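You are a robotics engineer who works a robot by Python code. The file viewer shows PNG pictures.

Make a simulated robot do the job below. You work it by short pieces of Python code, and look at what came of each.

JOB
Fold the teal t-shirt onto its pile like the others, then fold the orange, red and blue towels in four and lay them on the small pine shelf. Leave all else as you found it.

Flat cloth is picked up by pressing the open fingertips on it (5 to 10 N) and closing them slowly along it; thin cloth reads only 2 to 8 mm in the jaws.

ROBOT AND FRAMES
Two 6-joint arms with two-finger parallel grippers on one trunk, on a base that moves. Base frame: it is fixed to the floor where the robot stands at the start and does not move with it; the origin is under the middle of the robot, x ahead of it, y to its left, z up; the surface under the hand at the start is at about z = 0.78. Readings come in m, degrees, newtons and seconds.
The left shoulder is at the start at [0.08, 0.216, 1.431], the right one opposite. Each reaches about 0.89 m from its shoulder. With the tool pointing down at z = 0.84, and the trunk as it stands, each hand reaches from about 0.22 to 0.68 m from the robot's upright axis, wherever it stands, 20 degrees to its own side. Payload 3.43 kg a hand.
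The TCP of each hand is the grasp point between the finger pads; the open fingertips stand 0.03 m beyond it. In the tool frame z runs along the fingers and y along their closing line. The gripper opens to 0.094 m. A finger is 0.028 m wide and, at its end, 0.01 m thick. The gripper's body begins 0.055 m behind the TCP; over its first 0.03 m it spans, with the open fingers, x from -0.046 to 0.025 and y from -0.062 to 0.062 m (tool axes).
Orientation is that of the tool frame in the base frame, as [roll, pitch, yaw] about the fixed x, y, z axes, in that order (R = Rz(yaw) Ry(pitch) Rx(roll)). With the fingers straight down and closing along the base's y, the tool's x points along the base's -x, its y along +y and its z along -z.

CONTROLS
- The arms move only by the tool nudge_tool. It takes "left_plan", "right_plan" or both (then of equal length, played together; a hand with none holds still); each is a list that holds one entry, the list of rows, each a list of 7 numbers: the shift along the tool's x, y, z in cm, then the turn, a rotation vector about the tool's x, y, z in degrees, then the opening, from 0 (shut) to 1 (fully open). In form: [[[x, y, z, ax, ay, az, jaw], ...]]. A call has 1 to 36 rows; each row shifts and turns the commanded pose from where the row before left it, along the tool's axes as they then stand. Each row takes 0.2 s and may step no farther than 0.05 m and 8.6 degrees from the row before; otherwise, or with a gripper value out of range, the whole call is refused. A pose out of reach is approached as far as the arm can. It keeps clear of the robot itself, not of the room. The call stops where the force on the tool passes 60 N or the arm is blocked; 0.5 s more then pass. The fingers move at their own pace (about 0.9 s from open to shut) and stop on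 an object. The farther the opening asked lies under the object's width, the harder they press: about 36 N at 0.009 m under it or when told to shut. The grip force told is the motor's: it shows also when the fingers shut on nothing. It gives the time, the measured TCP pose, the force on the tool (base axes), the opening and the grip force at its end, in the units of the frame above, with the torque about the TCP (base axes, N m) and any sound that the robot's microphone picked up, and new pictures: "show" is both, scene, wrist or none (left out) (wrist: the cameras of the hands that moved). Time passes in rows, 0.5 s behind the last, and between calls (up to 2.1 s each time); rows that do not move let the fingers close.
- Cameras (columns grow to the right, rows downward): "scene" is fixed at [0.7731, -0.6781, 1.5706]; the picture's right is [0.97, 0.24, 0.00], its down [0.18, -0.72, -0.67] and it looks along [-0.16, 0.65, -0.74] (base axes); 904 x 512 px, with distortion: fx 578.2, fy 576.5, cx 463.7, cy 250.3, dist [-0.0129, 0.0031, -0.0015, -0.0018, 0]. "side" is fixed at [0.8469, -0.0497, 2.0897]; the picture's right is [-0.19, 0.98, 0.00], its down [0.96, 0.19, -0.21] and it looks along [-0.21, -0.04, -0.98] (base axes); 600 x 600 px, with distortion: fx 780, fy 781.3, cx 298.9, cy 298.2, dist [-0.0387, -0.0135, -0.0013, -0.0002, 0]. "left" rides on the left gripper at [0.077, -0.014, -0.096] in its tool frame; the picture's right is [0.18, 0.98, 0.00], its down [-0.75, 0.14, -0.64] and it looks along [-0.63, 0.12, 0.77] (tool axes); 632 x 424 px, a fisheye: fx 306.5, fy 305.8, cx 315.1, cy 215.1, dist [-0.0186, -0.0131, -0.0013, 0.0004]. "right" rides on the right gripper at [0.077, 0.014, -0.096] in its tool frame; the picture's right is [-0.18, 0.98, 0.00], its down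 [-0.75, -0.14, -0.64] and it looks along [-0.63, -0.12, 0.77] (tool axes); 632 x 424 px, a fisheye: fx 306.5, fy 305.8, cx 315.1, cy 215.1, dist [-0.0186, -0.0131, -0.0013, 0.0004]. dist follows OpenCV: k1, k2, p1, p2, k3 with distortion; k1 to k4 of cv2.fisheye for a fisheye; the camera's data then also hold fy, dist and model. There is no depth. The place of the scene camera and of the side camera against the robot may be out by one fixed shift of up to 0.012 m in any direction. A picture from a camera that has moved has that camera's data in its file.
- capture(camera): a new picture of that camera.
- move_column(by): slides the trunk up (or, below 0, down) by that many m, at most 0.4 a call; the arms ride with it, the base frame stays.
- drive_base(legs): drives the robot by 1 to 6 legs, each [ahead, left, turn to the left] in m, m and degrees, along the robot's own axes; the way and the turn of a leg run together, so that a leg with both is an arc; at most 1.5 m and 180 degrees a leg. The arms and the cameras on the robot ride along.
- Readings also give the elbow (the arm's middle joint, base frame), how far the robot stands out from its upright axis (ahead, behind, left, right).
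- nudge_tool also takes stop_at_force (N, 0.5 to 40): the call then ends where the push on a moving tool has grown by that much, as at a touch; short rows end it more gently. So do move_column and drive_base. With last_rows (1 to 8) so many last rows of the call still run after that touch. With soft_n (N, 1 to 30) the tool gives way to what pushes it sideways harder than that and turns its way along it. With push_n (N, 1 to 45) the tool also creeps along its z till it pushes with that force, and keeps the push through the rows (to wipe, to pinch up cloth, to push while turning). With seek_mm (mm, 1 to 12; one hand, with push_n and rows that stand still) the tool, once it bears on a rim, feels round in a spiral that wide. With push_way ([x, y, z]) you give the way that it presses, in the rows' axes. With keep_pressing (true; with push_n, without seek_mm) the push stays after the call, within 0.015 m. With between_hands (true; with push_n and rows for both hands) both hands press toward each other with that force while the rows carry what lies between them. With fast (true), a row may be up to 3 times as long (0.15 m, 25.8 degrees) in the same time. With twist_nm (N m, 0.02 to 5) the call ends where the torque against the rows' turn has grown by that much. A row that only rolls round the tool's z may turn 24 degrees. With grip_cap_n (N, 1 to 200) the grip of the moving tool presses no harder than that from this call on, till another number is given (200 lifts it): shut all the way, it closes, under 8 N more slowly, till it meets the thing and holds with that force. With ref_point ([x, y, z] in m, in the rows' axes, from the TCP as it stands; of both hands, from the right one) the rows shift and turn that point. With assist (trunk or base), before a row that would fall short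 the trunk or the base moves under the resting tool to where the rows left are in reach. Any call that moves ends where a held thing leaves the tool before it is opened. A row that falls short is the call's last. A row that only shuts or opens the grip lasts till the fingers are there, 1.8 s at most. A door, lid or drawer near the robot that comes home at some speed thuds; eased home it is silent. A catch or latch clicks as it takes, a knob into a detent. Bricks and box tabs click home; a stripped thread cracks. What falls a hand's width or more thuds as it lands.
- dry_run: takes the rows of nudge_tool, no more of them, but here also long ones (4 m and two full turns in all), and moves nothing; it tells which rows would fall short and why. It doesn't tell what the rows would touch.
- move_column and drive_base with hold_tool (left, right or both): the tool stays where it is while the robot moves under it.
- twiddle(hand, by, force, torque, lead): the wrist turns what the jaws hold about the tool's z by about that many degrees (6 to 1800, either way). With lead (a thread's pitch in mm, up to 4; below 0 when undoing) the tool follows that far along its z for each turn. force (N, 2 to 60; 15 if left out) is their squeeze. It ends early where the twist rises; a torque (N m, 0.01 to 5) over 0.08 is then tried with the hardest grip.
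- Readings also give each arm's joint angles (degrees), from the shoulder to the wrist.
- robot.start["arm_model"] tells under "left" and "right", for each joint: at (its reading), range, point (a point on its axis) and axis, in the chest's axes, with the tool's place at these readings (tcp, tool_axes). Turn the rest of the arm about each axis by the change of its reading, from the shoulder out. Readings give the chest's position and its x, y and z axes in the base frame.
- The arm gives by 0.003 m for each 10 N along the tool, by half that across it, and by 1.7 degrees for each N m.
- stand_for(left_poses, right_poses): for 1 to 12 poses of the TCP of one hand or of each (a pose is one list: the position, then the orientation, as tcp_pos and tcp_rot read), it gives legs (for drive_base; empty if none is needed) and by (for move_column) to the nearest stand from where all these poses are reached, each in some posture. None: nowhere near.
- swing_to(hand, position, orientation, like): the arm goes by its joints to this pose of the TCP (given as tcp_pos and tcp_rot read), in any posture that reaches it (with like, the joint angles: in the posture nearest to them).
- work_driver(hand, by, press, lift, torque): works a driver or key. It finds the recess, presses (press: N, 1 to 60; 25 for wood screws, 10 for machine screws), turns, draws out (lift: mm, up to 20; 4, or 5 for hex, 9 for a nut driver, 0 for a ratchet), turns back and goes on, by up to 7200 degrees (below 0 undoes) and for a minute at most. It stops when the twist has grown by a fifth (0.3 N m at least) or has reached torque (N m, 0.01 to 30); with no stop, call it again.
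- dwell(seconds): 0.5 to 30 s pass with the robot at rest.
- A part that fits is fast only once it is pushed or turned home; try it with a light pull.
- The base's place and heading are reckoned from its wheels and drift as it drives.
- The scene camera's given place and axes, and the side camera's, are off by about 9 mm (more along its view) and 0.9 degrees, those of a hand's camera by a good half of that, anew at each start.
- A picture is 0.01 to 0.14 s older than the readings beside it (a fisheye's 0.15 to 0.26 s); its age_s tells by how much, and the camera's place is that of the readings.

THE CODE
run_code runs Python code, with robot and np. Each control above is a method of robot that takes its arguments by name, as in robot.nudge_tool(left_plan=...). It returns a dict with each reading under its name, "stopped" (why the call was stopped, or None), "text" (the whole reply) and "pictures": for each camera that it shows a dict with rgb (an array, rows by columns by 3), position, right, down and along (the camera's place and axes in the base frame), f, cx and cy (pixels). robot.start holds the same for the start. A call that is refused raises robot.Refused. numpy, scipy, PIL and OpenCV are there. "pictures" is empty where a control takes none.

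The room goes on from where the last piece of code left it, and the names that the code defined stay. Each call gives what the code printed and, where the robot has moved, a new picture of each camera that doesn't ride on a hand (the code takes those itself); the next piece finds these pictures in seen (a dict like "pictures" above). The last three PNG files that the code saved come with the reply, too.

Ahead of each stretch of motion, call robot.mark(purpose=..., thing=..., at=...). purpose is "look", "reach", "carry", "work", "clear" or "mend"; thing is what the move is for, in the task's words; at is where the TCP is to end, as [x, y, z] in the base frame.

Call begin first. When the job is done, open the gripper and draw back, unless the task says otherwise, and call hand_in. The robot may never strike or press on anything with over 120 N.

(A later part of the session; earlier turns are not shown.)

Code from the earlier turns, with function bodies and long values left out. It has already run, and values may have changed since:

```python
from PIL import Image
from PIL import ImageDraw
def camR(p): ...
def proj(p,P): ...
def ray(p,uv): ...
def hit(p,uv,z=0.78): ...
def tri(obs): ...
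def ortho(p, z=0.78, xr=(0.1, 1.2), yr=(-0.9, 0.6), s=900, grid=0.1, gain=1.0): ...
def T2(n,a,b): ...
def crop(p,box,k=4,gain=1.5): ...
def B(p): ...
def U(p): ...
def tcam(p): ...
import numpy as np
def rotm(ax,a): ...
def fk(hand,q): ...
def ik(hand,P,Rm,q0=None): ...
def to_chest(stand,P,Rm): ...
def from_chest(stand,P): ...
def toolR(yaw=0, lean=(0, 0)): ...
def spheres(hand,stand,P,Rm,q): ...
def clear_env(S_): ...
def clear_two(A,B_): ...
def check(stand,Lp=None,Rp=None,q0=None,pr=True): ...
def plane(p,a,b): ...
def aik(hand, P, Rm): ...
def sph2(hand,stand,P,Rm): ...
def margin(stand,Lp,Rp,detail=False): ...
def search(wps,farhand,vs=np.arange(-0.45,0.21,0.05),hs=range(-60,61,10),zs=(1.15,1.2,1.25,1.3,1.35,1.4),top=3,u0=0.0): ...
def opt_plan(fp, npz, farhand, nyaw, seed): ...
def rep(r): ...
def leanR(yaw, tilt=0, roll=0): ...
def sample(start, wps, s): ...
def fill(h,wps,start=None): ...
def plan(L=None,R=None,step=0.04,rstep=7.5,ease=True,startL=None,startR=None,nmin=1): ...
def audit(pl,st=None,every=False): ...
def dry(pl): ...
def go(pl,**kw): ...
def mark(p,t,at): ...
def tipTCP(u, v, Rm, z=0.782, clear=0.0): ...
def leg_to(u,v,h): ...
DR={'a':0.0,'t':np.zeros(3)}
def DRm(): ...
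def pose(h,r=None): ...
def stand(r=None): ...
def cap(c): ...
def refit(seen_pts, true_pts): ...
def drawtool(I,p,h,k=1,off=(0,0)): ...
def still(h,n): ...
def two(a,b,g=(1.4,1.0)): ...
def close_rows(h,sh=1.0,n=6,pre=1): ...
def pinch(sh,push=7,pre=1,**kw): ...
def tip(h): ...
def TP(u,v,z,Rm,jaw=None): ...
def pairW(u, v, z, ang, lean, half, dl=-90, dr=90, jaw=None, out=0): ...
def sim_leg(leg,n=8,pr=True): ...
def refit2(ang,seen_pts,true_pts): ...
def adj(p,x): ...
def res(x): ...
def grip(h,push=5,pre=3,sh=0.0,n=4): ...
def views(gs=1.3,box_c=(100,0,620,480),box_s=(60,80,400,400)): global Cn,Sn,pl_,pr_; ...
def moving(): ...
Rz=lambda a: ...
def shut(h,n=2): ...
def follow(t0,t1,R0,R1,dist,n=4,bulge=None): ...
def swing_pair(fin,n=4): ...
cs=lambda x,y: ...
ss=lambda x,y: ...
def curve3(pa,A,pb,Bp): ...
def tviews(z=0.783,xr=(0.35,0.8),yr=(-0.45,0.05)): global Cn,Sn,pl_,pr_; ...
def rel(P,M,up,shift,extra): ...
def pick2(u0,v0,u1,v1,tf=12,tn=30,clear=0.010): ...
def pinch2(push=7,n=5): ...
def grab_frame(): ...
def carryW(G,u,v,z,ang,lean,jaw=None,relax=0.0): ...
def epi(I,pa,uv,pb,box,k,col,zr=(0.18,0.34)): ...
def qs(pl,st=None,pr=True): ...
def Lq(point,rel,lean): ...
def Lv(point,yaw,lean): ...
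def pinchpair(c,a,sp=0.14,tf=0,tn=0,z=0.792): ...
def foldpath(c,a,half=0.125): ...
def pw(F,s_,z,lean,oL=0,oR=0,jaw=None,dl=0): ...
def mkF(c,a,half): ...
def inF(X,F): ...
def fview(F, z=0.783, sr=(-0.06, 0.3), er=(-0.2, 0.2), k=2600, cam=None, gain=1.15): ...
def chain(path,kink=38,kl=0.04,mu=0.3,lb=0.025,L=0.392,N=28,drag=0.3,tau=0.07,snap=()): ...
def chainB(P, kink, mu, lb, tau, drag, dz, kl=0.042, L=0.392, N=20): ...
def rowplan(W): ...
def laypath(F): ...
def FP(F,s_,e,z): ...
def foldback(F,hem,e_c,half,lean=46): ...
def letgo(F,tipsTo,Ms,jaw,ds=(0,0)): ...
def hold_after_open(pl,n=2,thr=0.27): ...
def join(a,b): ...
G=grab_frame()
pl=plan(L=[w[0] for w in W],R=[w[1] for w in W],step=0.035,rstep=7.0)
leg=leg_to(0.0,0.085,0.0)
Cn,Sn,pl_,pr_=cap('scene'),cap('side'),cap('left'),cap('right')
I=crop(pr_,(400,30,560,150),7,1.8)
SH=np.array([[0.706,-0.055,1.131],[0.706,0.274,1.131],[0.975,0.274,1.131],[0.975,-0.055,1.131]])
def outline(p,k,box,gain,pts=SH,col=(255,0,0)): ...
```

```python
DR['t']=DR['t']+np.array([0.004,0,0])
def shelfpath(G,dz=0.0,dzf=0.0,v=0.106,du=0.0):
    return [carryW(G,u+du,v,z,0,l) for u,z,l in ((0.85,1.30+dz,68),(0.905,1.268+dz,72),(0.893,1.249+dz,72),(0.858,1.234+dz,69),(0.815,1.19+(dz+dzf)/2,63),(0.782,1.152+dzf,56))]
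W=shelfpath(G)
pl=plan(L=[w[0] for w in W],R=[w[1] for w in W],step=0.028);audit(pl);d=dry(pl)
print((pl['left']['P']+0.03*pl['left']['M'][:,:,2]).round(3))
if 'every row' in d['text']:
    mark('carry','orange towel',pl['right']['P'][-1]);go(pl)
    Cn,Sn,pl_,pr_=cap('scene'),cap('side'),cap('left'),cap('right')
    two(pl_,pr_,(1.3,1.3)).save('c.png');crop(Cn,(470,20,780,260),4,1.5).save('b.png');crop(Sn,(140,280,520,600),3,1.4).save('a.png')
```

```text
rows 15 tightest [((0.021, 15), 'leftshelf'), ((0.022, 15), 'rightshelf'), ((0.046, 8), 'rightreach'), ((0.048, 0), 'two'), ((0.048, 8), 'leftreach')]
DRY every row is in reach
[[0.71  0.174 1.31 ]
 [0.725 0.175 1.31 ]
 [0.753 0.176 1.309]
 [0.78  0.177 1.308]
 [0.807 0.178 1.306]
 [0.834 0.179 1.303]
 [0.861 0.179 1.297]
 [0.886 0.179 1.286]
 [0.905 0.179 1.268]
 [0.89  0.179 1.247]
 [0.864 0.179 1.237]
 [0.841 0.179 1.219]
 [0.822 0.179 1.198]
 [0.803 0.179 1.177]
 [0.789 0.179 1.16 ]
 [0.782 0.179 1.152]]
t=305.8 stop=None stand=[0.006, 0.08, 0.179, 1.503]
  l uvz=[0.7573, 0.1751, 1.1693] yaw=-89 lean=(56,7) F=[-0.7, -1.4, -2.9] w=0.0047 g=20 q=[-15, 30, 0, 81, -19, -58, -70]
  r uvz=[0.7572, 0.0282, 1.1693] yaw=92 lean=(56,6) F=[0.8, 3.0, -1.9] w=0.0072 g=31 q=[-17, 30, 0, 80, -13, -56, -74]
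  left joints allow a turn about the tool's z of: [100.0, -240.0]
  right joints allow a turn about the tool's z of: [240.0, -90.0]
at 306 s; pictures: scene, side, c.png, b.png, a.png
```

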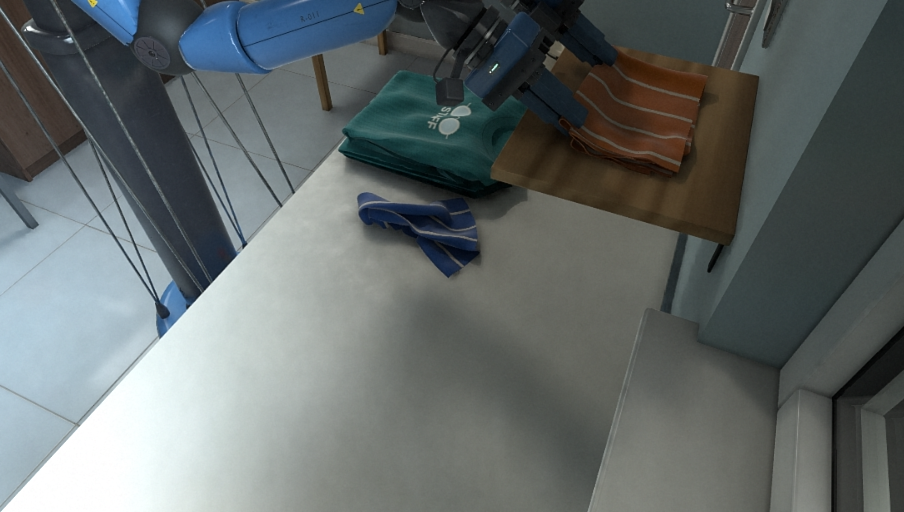

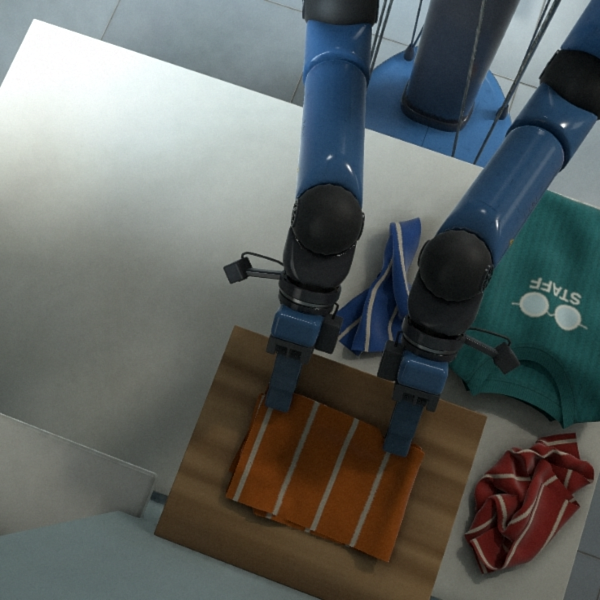

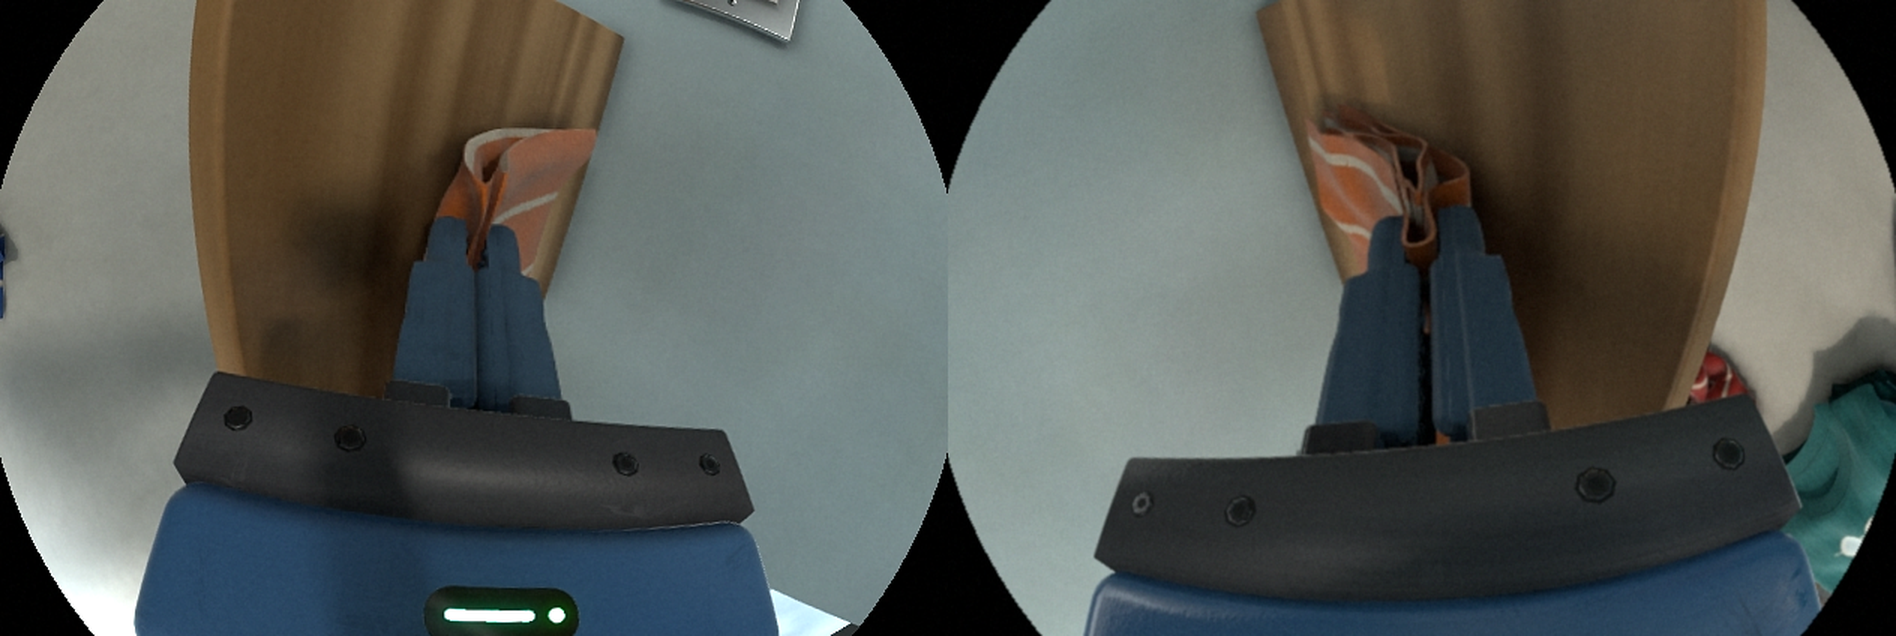

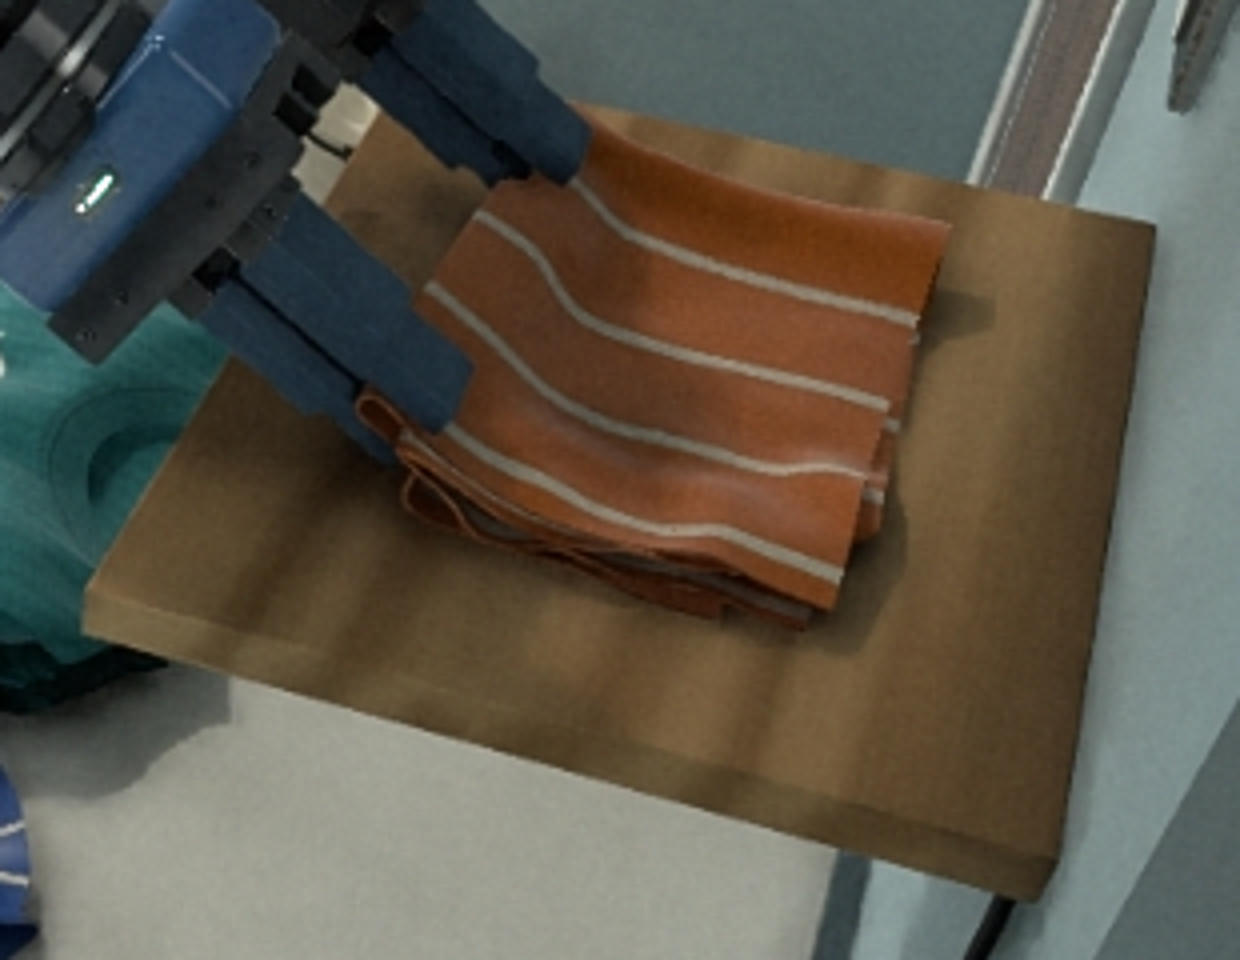

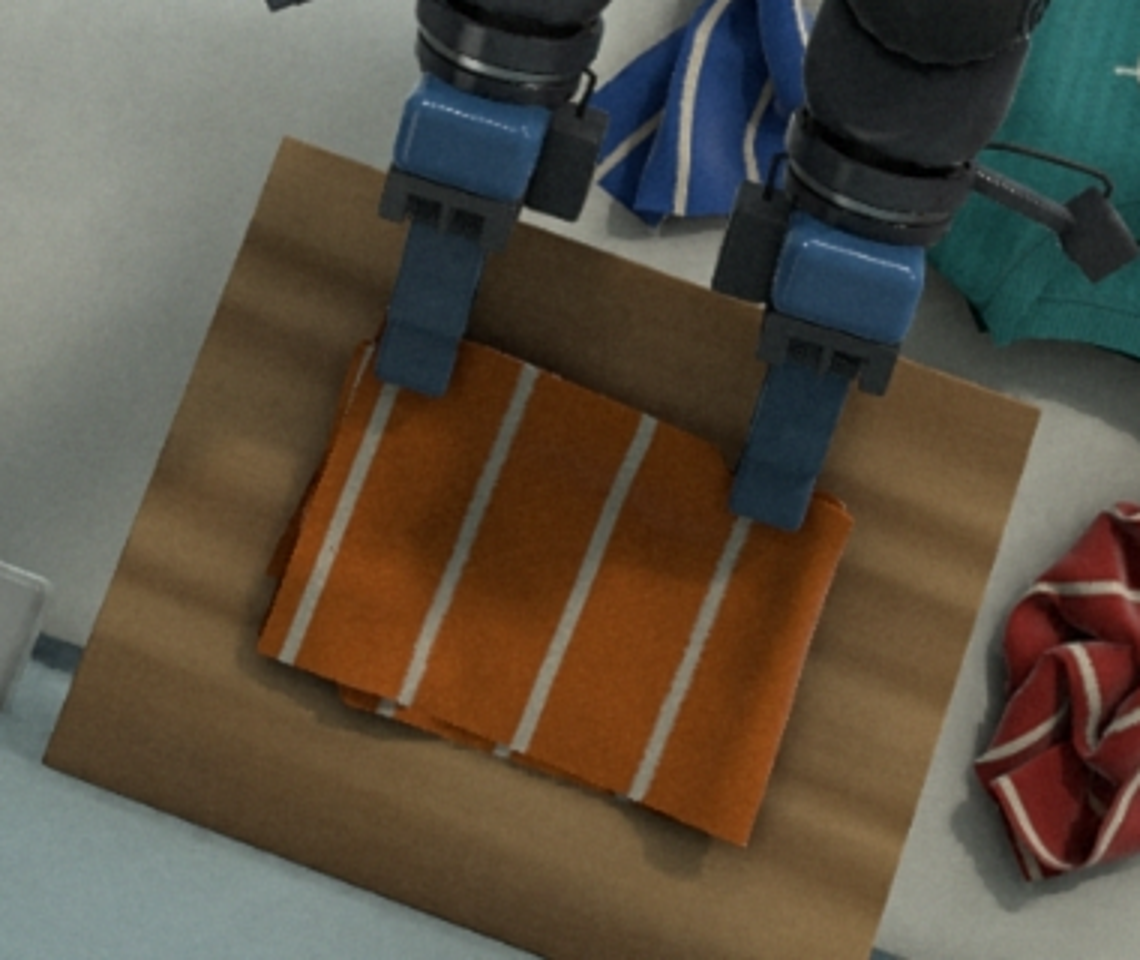

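```python
def arc(G,hem,top,zf,v=0.106,Lh=0.124):
    pts=[(hem+0.015,top+Lh+0.009,74),(hem+0.004,top+Lh-0.003,74)]
    for a_,l in((14,72),(32,68),(52,63),(72,58)): pts.append((hem-Lh*np.sin(np.radians(a_)),top+(Lh-0.001)*np.cos(np.radians(a_)),l))
    pts[-1]=(pts[-1][0],max(pts[-1][1],zf+0.012),58);pts.append((hem-Lh-0.003,zf,56))
    return [carryW(G,u,v,z,0,l) for u,z,l in pts]
W=[carryW(G,u,0.106,z,0,l) for u,z,l in((0.80,1.205,62),(0.85,1.258,68),(0.90,1.272,72))]+arc(G,0.908,1.131,1.151)
pl=plan(L=[w[0] for w in W],R=[w[1] for w in W],step=0.022);audit(pl);d=dry(pl)
if 'every row' in d['text']:
    mark('mend','orange towel',pl['right']['P'][-1]);go(pl)
    Cn,Sn,pl_,pr_=cap('scene'),cap('side'),cap('left'),cap('right')
    two(pl_,pr_,(1.3,1.3)).save('c.png');crop(Cn,(530,20,760,220),6,1.6).save('b.png');crop(Sn,(140,280,520,600),3,1.4).save('a.png')
```

```text
rows 20 tightest [((0.02, 20), 'leftshelf'), ((0.021, 20), 'rightshelf'), ((0.029, 10), 'rightreach'), ((0.032, 10), 'leftreach'), ((0.05, 0), 'two')]
DRY every row is in reach
t=310.2 stop=None stand=[0.005, 0.08, 0.179, 1.503]
  l uvz=[0.756, 0.1773, 1.1685] yaw=-89 lean=(56,7) F=[-0.8, -1.7, -1.3] w=0.0046 g=20 q=[-15, 29, 0, 82, -19, -58, -71]
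  r uvz=[0.7556, 0.0315, 1.1677] yaw=92 lean=(56,6) F=[0.1, 1.5, -0.8] w=0.0072 g=31 q=[-17, 30, 0, 80, -13, -56, -74]
  left joints allow a turn about the tool's z of: [100.0, -240.0]
  right joints allow a turn about the tool's z of: [240.0, -90.0]
at 311 s; pictures: scene, side, c.png, b.png, a.png
```

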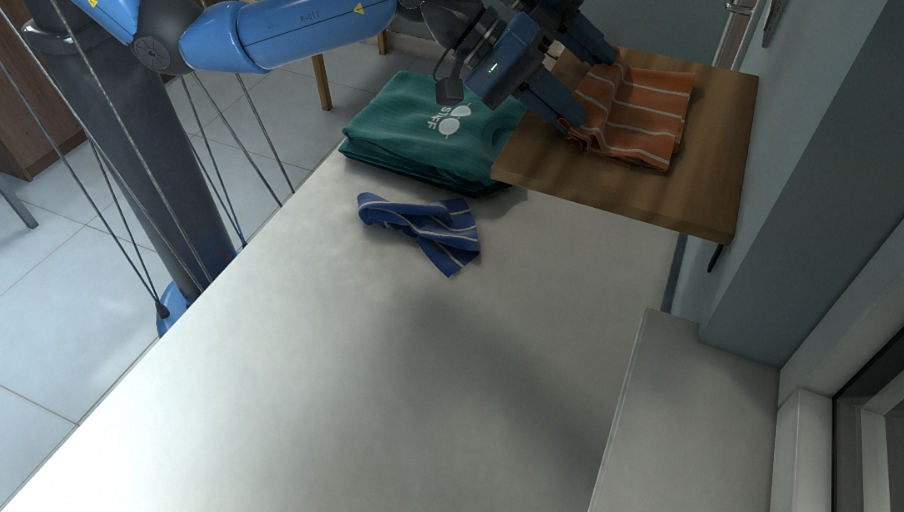

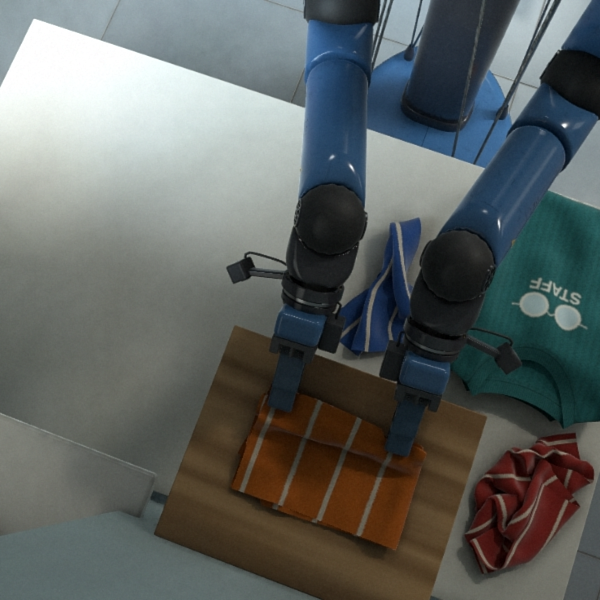

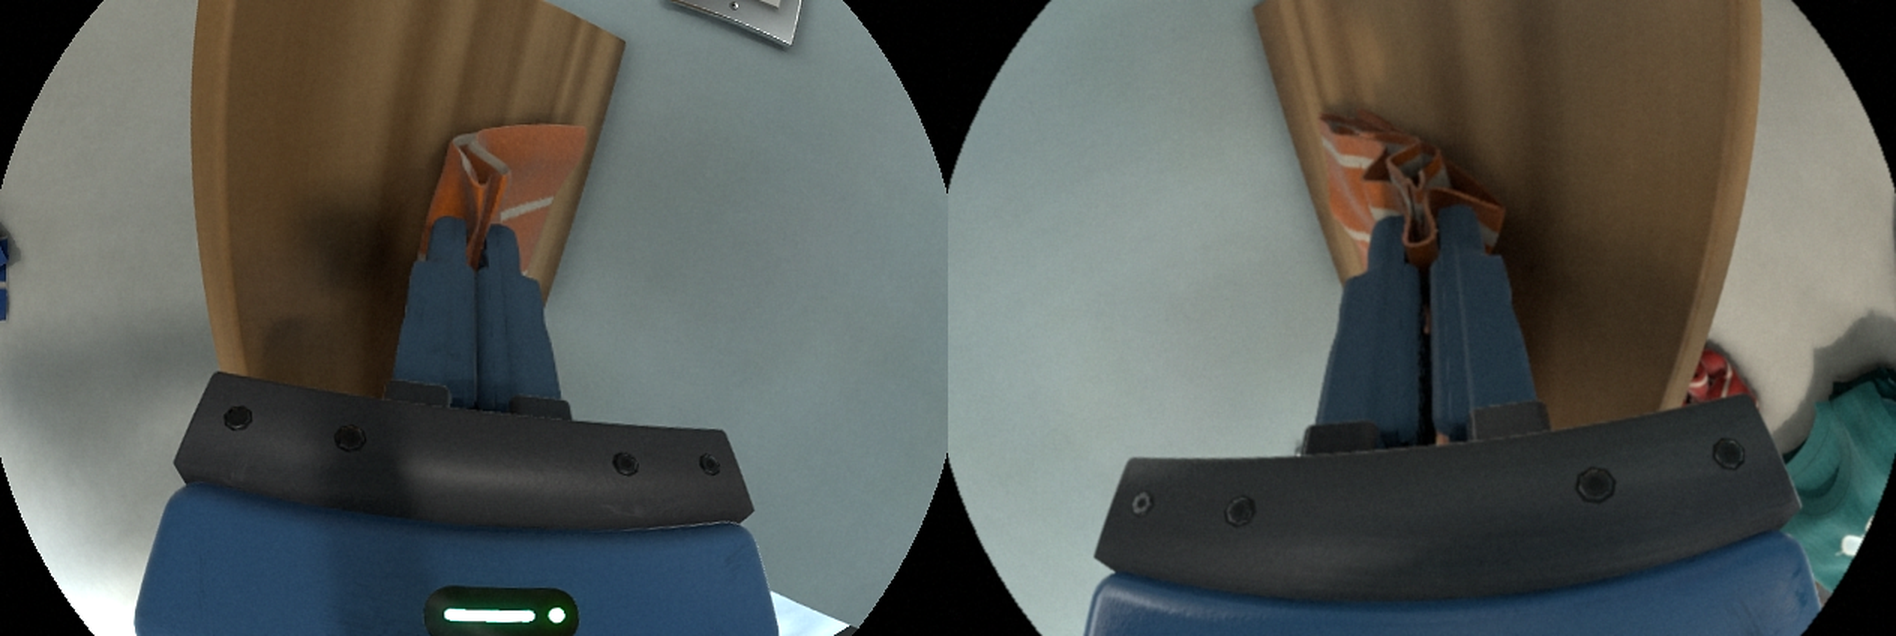

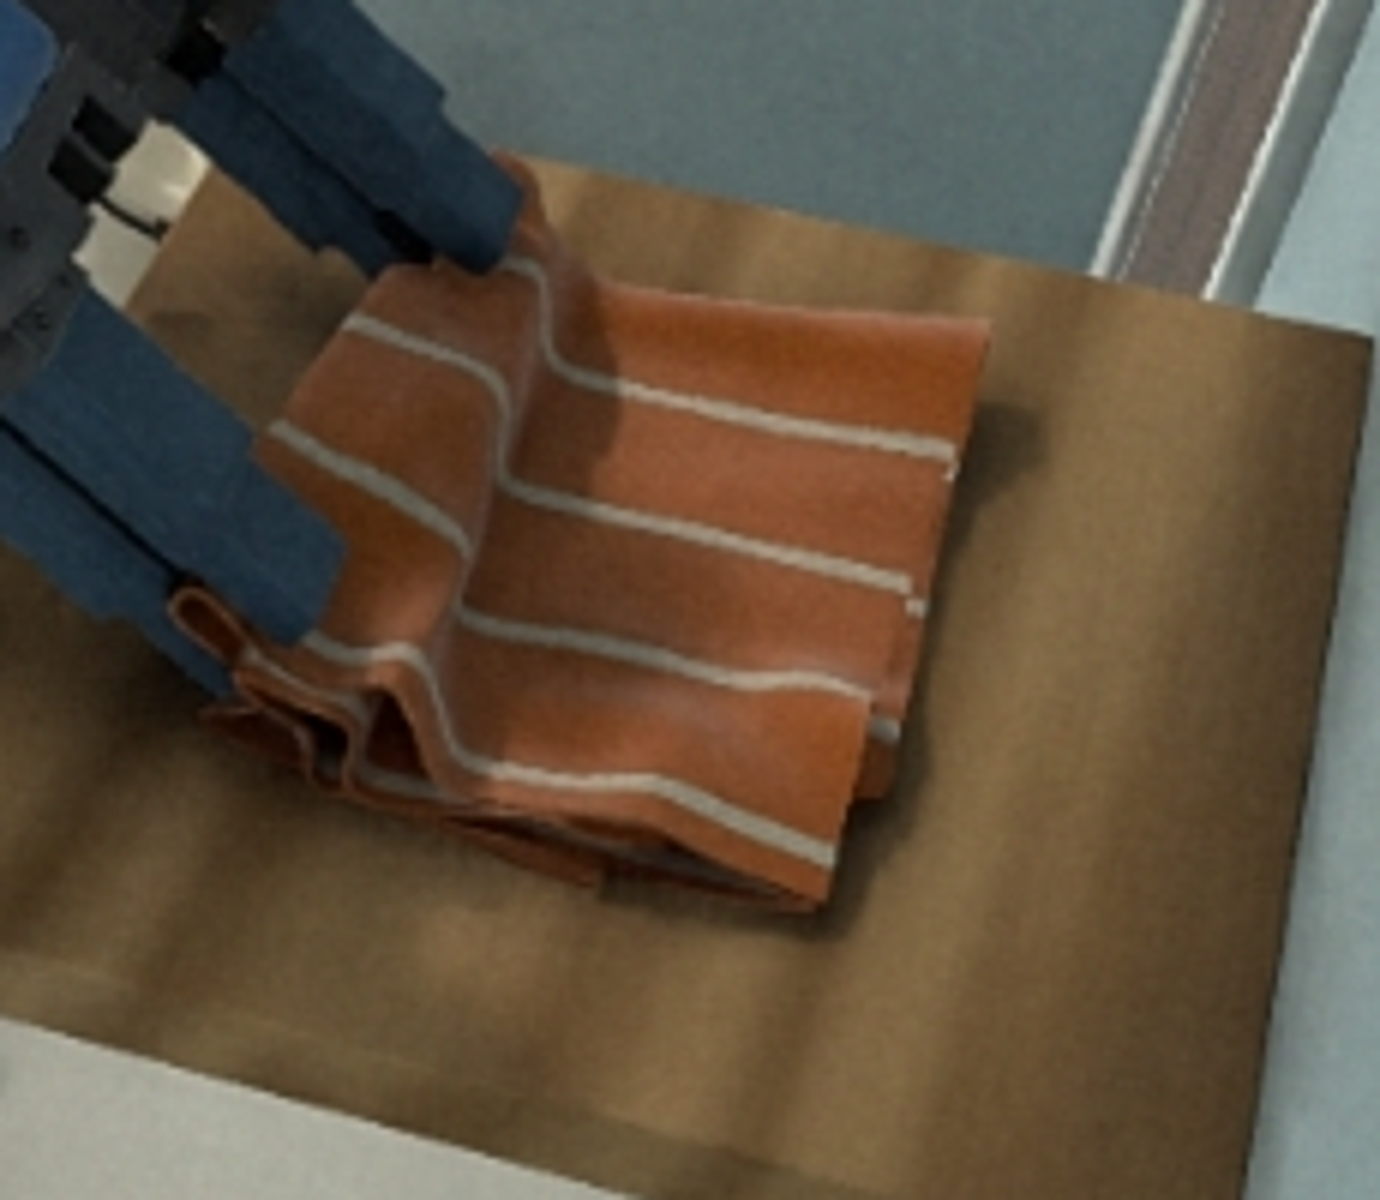

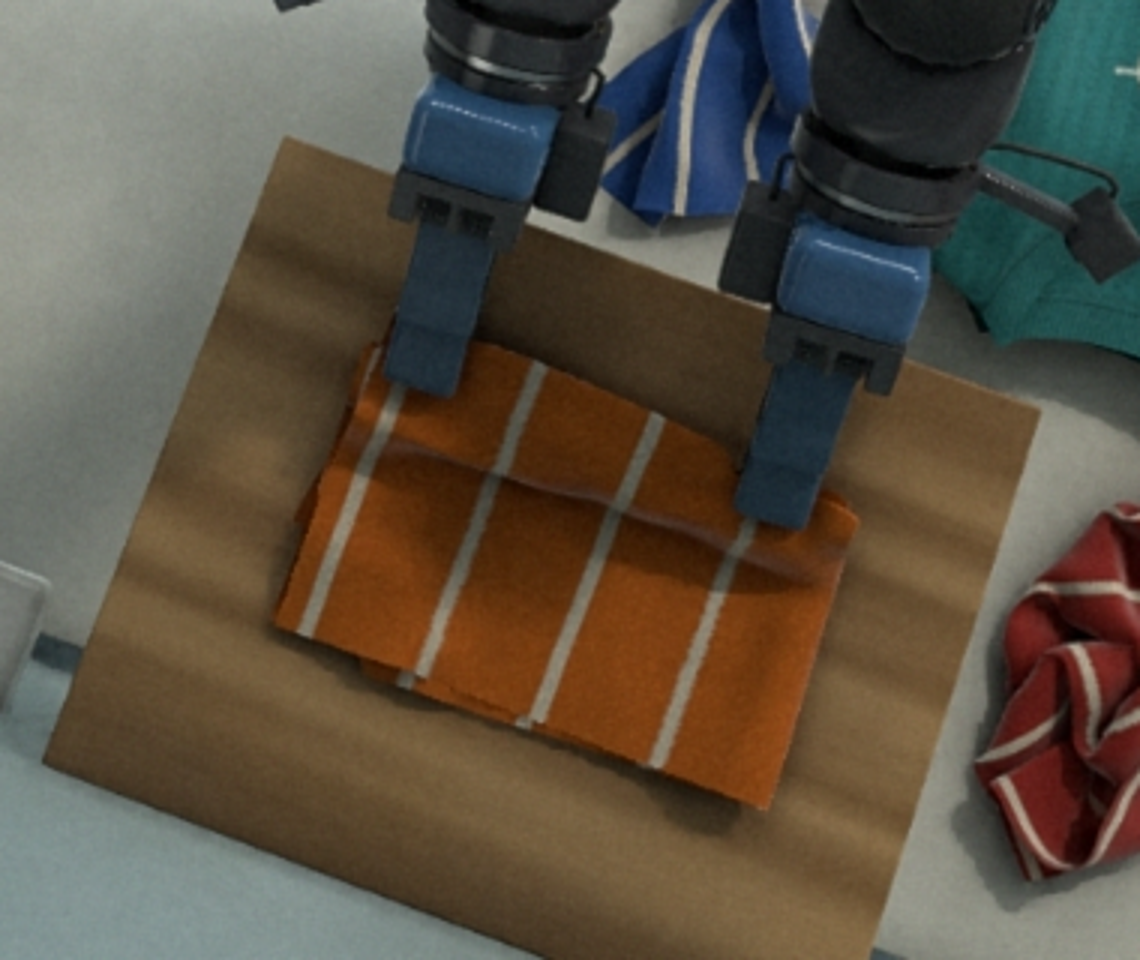

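```python
import inspect, time
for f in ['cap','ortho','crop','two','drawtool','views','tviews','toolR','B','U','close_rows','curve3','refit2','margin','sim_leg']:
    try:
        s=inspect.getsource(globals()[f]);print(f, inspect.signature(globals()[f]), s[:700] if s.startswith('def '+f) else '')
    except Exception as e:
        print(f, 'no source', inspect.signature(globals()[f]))
print(SH, DR, stand(), tip('left'),tip('right'))
Sn,Cn,pl_,pr_=cap('side'),cap('scene'),cap('left'),cap('right')
Image.fromarray(Sn['rgb']).resize((1200,1200),Image.BICUBIC).save('a.png')
Image.fromarray(Cn['rgb']).resize((1808,1024),Image.BICUBIC).save('b.png')
two(pl_,pr_,(1.2,1.2)).save('c.png')
```

```text
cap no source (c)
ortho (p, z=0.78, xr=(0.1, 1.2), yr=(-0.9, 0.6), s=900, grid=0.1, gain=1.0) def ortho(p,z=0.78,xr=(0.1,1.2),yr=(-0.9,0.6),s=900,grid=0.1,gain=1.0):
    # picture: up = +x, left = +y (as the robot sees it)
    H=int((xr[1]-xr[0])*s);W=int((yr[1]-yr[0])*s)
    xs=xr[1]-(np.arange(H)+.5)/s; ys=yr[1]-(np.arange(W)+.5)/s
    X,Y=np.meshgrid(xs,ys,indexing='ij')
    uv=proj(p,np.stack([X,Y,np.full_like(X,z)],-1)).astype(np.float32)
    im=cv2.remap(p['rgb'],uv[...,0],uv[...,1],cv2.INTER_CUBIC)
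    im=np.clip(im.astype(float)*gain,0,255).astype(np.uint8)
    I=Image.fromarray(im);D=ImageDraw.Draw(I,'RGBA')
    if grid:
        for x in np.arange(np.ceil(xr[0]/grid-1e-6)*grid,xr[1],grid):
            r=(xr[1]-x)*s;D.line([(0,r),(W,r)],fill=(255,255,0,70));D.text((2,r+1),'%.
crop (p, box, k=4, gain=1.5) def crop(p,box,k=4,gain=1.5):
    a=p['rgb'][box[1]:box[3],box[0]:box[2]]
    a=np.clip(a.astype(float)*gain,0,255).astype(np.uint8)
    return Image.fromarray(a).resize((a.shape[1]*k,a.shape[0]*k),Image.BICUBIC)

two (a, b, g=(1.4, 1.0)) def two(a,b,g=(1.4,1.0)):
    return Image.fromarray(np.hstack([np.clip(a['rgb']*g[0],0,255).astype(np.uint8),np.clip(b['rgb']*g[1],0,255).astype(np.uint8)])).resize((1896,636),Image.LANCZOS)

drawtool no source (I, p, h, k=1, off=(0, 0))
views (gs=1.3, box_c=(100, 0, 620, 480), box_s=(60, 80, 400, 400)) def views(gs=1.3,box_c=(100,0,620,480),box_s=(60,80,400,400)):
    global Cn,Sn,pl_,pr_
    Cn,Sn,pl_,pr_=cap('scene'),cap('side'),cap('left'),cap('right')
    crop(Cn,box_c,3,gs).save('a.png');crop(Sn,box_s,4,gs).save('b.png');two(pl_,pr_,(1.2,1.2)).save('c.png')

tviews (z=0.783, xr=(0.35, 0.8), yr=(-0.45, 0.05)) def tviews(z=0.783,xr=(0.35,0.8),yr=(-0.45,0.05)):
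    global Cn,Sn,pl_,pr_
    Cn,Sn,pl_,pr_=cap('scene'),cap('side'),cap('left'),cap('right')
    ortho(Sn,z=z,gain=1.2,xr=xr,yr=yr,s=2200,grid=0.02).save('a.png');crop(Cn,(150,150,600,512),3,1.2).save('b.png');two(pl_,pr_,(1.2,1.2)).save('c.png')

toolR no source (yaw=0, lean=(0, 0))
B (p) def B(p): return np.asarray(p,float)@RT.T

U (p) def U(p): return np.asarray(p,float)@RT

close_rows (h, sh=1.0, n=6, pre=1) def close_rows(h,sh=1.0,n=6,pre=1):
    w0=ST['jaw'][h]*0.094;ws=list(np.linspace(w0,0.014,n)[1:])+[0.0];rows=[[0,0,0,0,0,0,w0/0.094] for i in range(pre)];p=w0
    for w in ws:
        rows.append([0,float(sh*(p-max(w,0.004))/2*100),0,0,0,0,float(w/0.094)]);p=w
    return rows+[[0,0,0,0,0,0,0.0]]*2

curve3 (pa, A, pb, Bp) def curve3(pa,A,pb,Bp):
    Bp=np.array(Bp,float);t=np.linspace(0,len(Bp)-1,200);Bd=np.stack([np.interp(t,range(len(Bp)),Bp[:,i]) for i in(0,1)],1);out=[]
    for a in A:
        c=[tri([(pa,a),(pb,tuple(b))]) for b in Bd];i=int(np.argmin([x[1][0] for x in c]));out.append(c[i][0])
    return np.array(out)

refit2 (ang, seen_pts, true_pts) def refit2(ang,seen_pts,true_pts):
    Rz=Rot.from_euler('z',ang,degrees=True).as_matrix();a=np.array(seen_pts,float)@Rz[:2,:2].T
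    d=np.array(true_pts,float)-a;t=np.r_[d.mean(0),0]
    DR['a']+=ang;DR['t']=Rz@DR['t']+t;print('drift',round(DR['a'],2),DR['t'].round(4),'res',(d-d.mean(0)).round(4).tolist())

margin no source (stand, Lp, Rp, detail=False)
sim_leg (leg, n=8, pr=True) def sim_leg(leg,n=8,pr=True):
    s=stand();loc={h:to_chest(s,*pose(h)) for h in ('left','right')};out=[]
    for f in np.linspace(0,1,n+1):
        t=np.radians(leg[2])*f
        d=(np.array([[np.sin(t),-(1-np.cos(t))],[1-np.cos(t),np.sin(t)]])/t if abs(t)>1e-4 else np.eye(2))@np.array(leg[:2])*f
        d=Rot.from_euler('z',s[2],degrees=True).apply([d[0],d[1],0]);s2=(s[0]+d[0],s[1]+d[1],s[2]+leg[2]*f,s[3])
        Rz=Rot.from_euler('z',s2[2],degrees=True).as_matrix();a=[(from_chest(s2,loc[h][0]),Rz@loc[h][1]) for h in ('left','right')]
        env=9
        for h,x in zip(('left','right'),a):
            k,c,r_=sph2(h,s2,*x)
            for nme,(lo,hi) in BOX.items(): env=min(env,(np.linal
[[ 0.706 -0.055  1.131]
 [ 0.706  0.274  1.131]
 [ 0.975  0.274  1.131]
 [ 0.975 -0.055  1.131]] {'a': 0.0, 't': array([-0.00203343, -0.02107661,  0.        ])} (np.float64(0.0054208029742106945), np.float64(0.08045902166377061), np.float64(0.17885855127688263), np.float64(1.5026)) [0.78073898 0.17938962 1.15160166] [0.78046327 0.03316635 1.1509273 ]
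at 311 s; pictures: a.png, b.png, c.png
```

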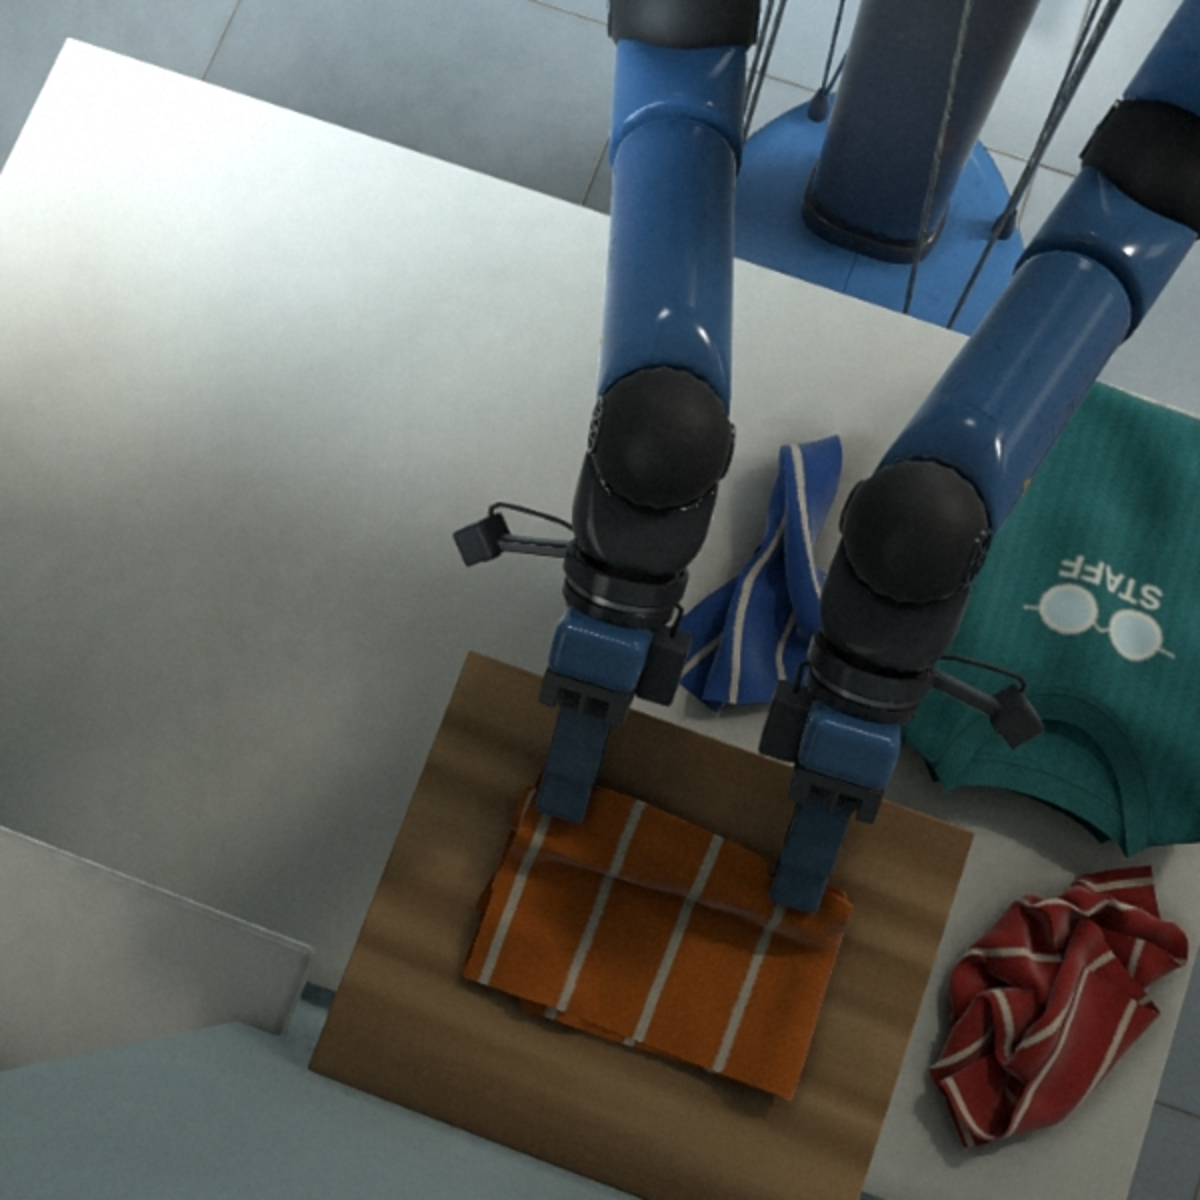

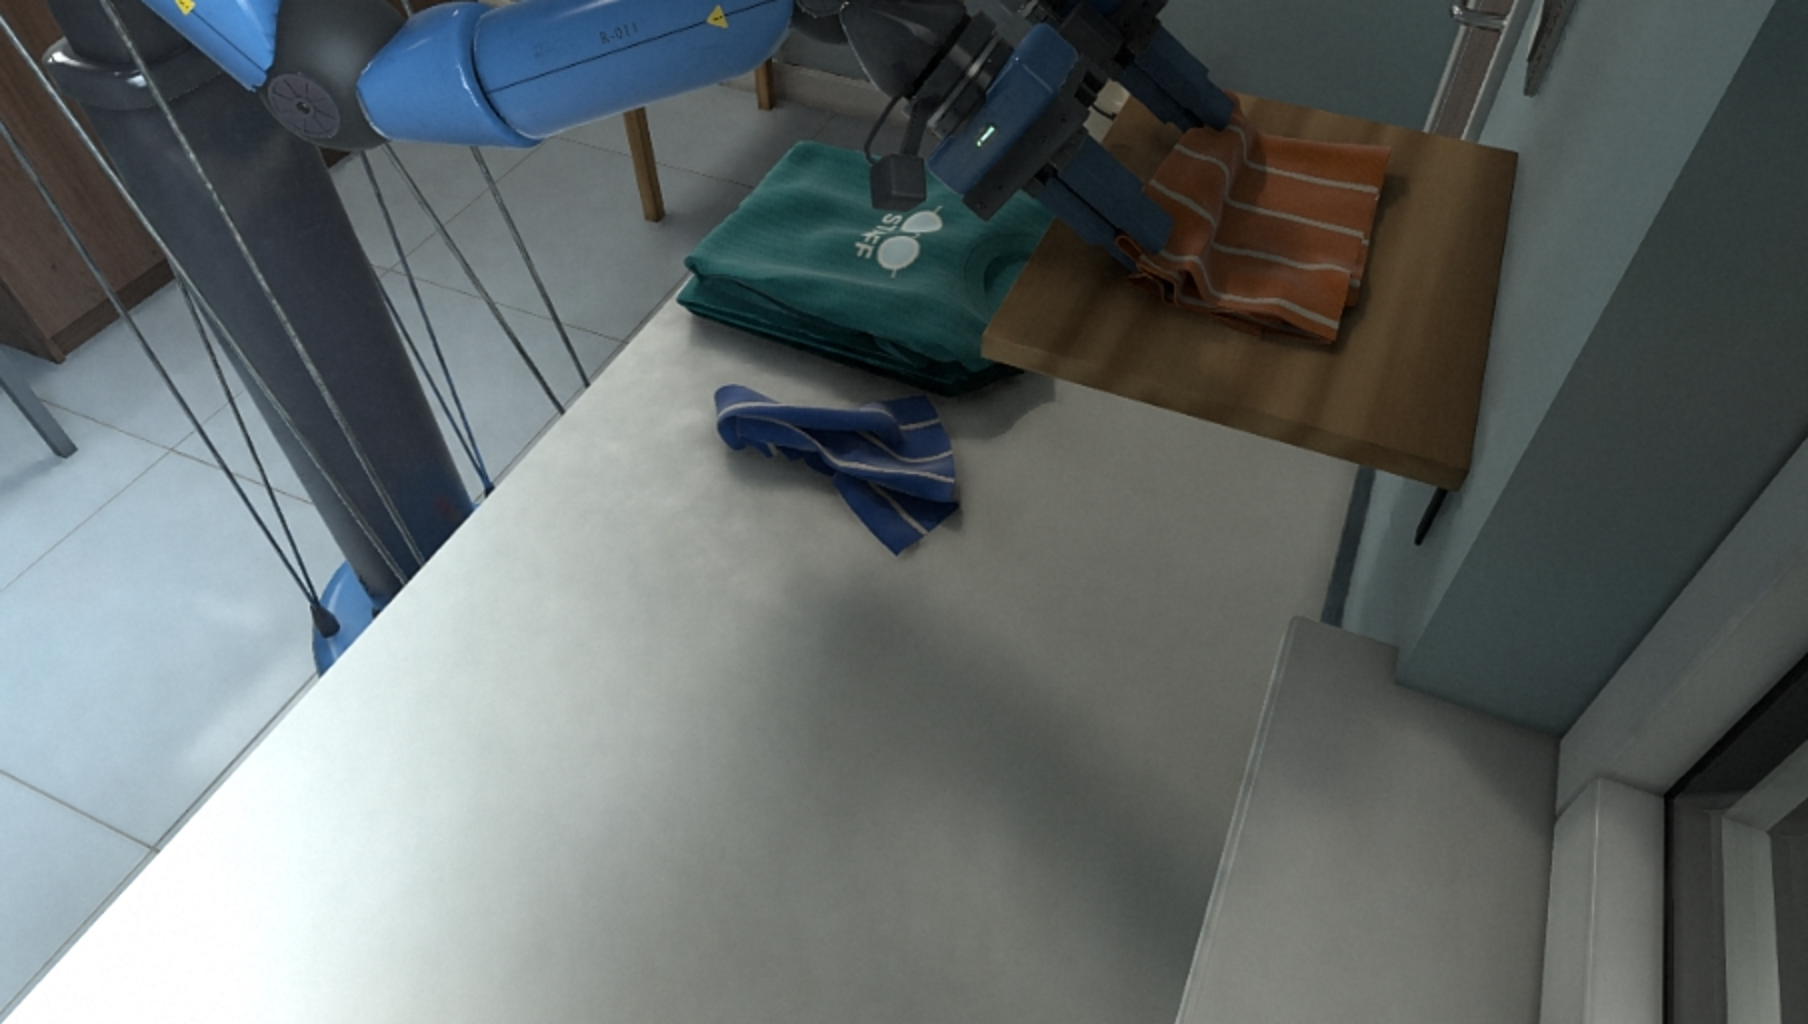

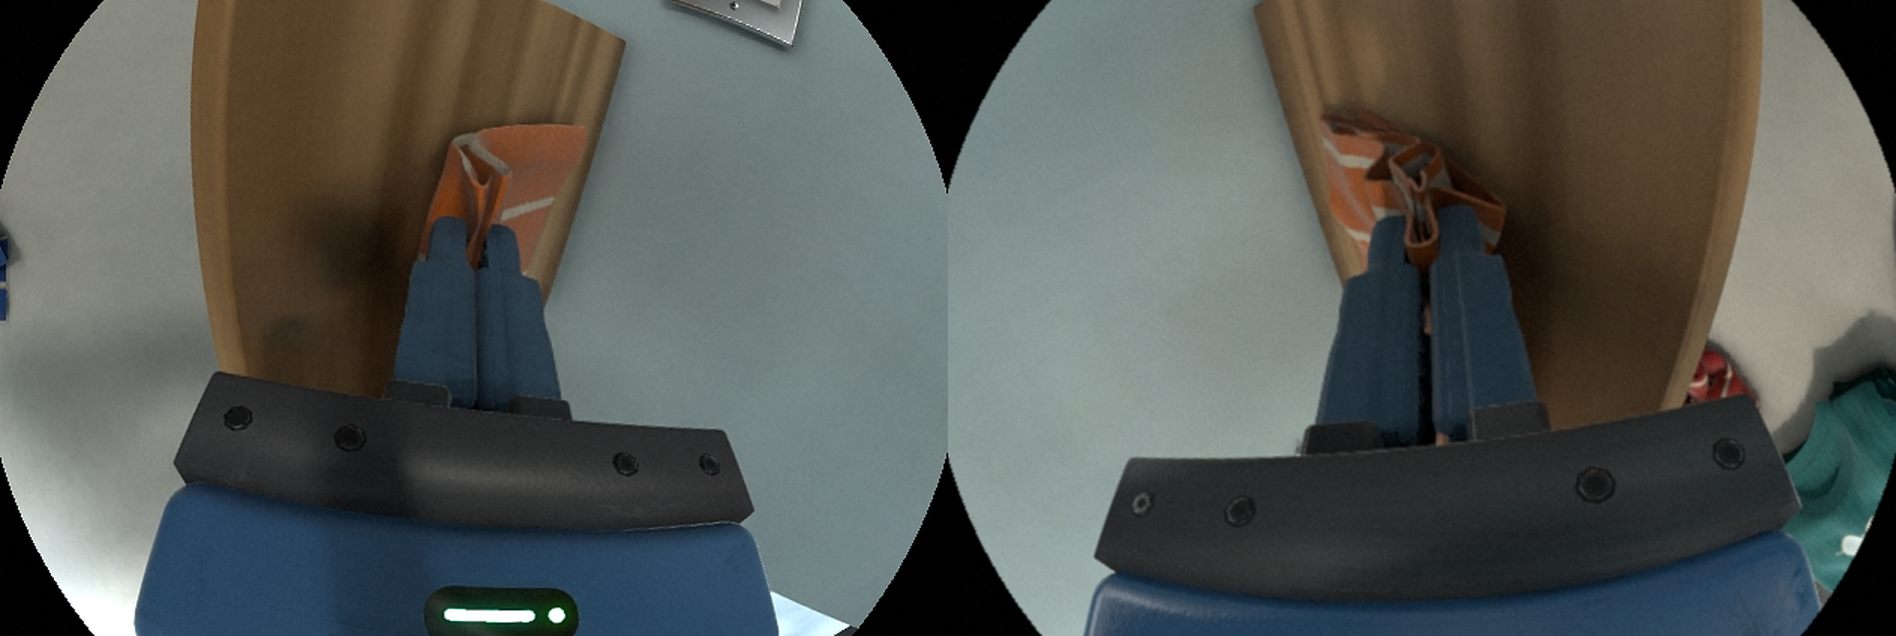

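```python
W=[carryW(G,u,0.106,z,0,l) for u,z,l in ((0.80,1.205,62),(0.85,1.268,69),(0.90,1.285,73),(0.924,1.272,75))]
pl=plan([w[0] for w in W],[w[1] for w in W],step=0.025)
d=dry(pl);print(d['text'][:300]);audit(pl);q=qs(pl,pr=False);print(q['left'][-1].round(0),q['right'][-1].round(0),len(pl['left']['rows']))
```

```text
DRY every row is in reach
every row is in reach
rows 10 tightest [((0.021, 0), 'leftshelf'), ((0.021, 0), 'rightshelf'), ((0.029, 10), 'rightreach'), ((0.032, 10), 'leftreach'), ((0.05, 0), 'two')]
[-12.  52.  49. -32. -31. -58.   0.] [-14.  53.  47. -23. -27. -66.   0.] 10
at 311 s; pictures: scene, side
```

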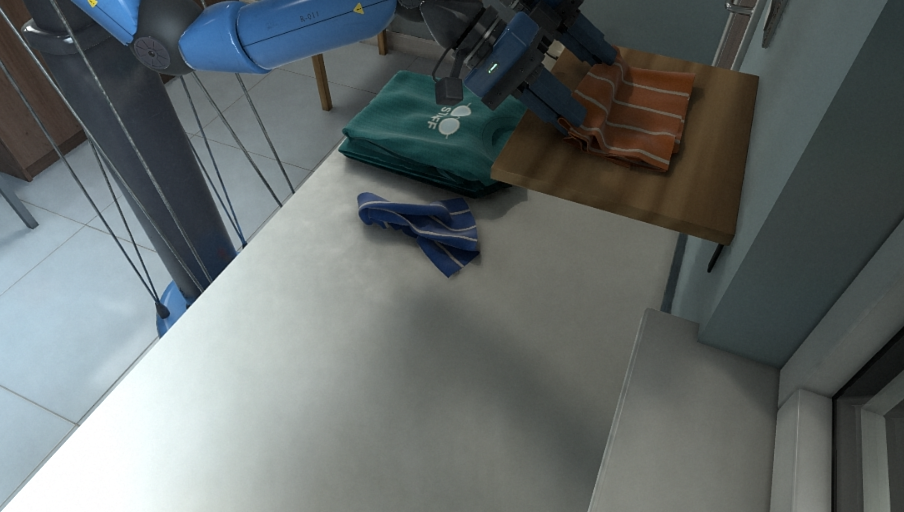

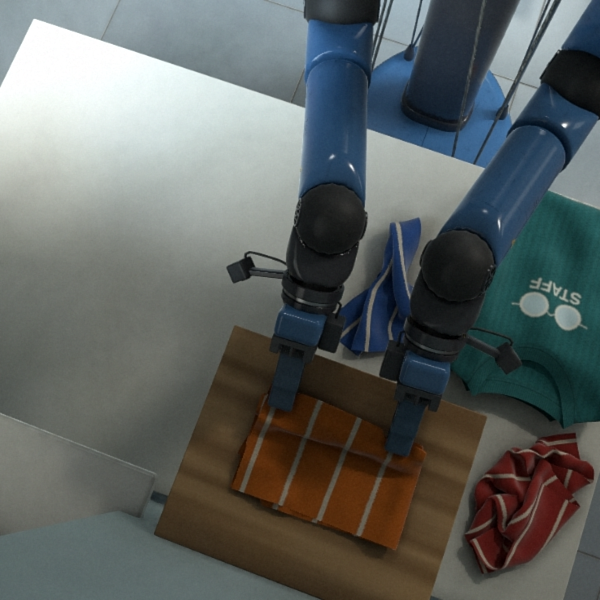

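```python
mark('mend','orange towel',W[-1][1][0])
go(pl)
Sn,Cn,pl_,pr_=cap('side'),cap('scene'),cap('left'),cap('right')
crop(Cn,(520,0,800,260),5,1.5).save('a.png');crop(Sn,(140,320,500,600),4,1.4).save('b.png');two(pl_,pr_,(1.2,1.2)).save('c.png');print(tip('left'),tip('right'))
```

```text
t=313.1 stop=None stand=[0.006, 0.08, 0.179, 1.503]
  l uvz=[0.8946, 0.1775, 1.2798] yaw=-87 lean=(75,15) F=[-2.4, -3.2, -1.6] w=0.0046 g=20 q=[-12, 52, 0, 49, -32, -31, -58]
  r uvz=[0.8949, 0.0308, 1.28] yaw=94 lean=(75,13) F=[0.2, 2.3, -3.3] w=0.0072 g=31 q=[-14, 53, 0, 48, -22, -28, -67]
  left joints allow a turn about the tool's z of: [110.0, -230.0]
  right joints allow a turn about the tool's z of: [240.0, -100.0]
[0.92354077 0.17960115 1.27203554] [0.92379108 0.0325414  1.27213437]
at 313 s; pictures: scene, side, a.png, b.png, c.png
```

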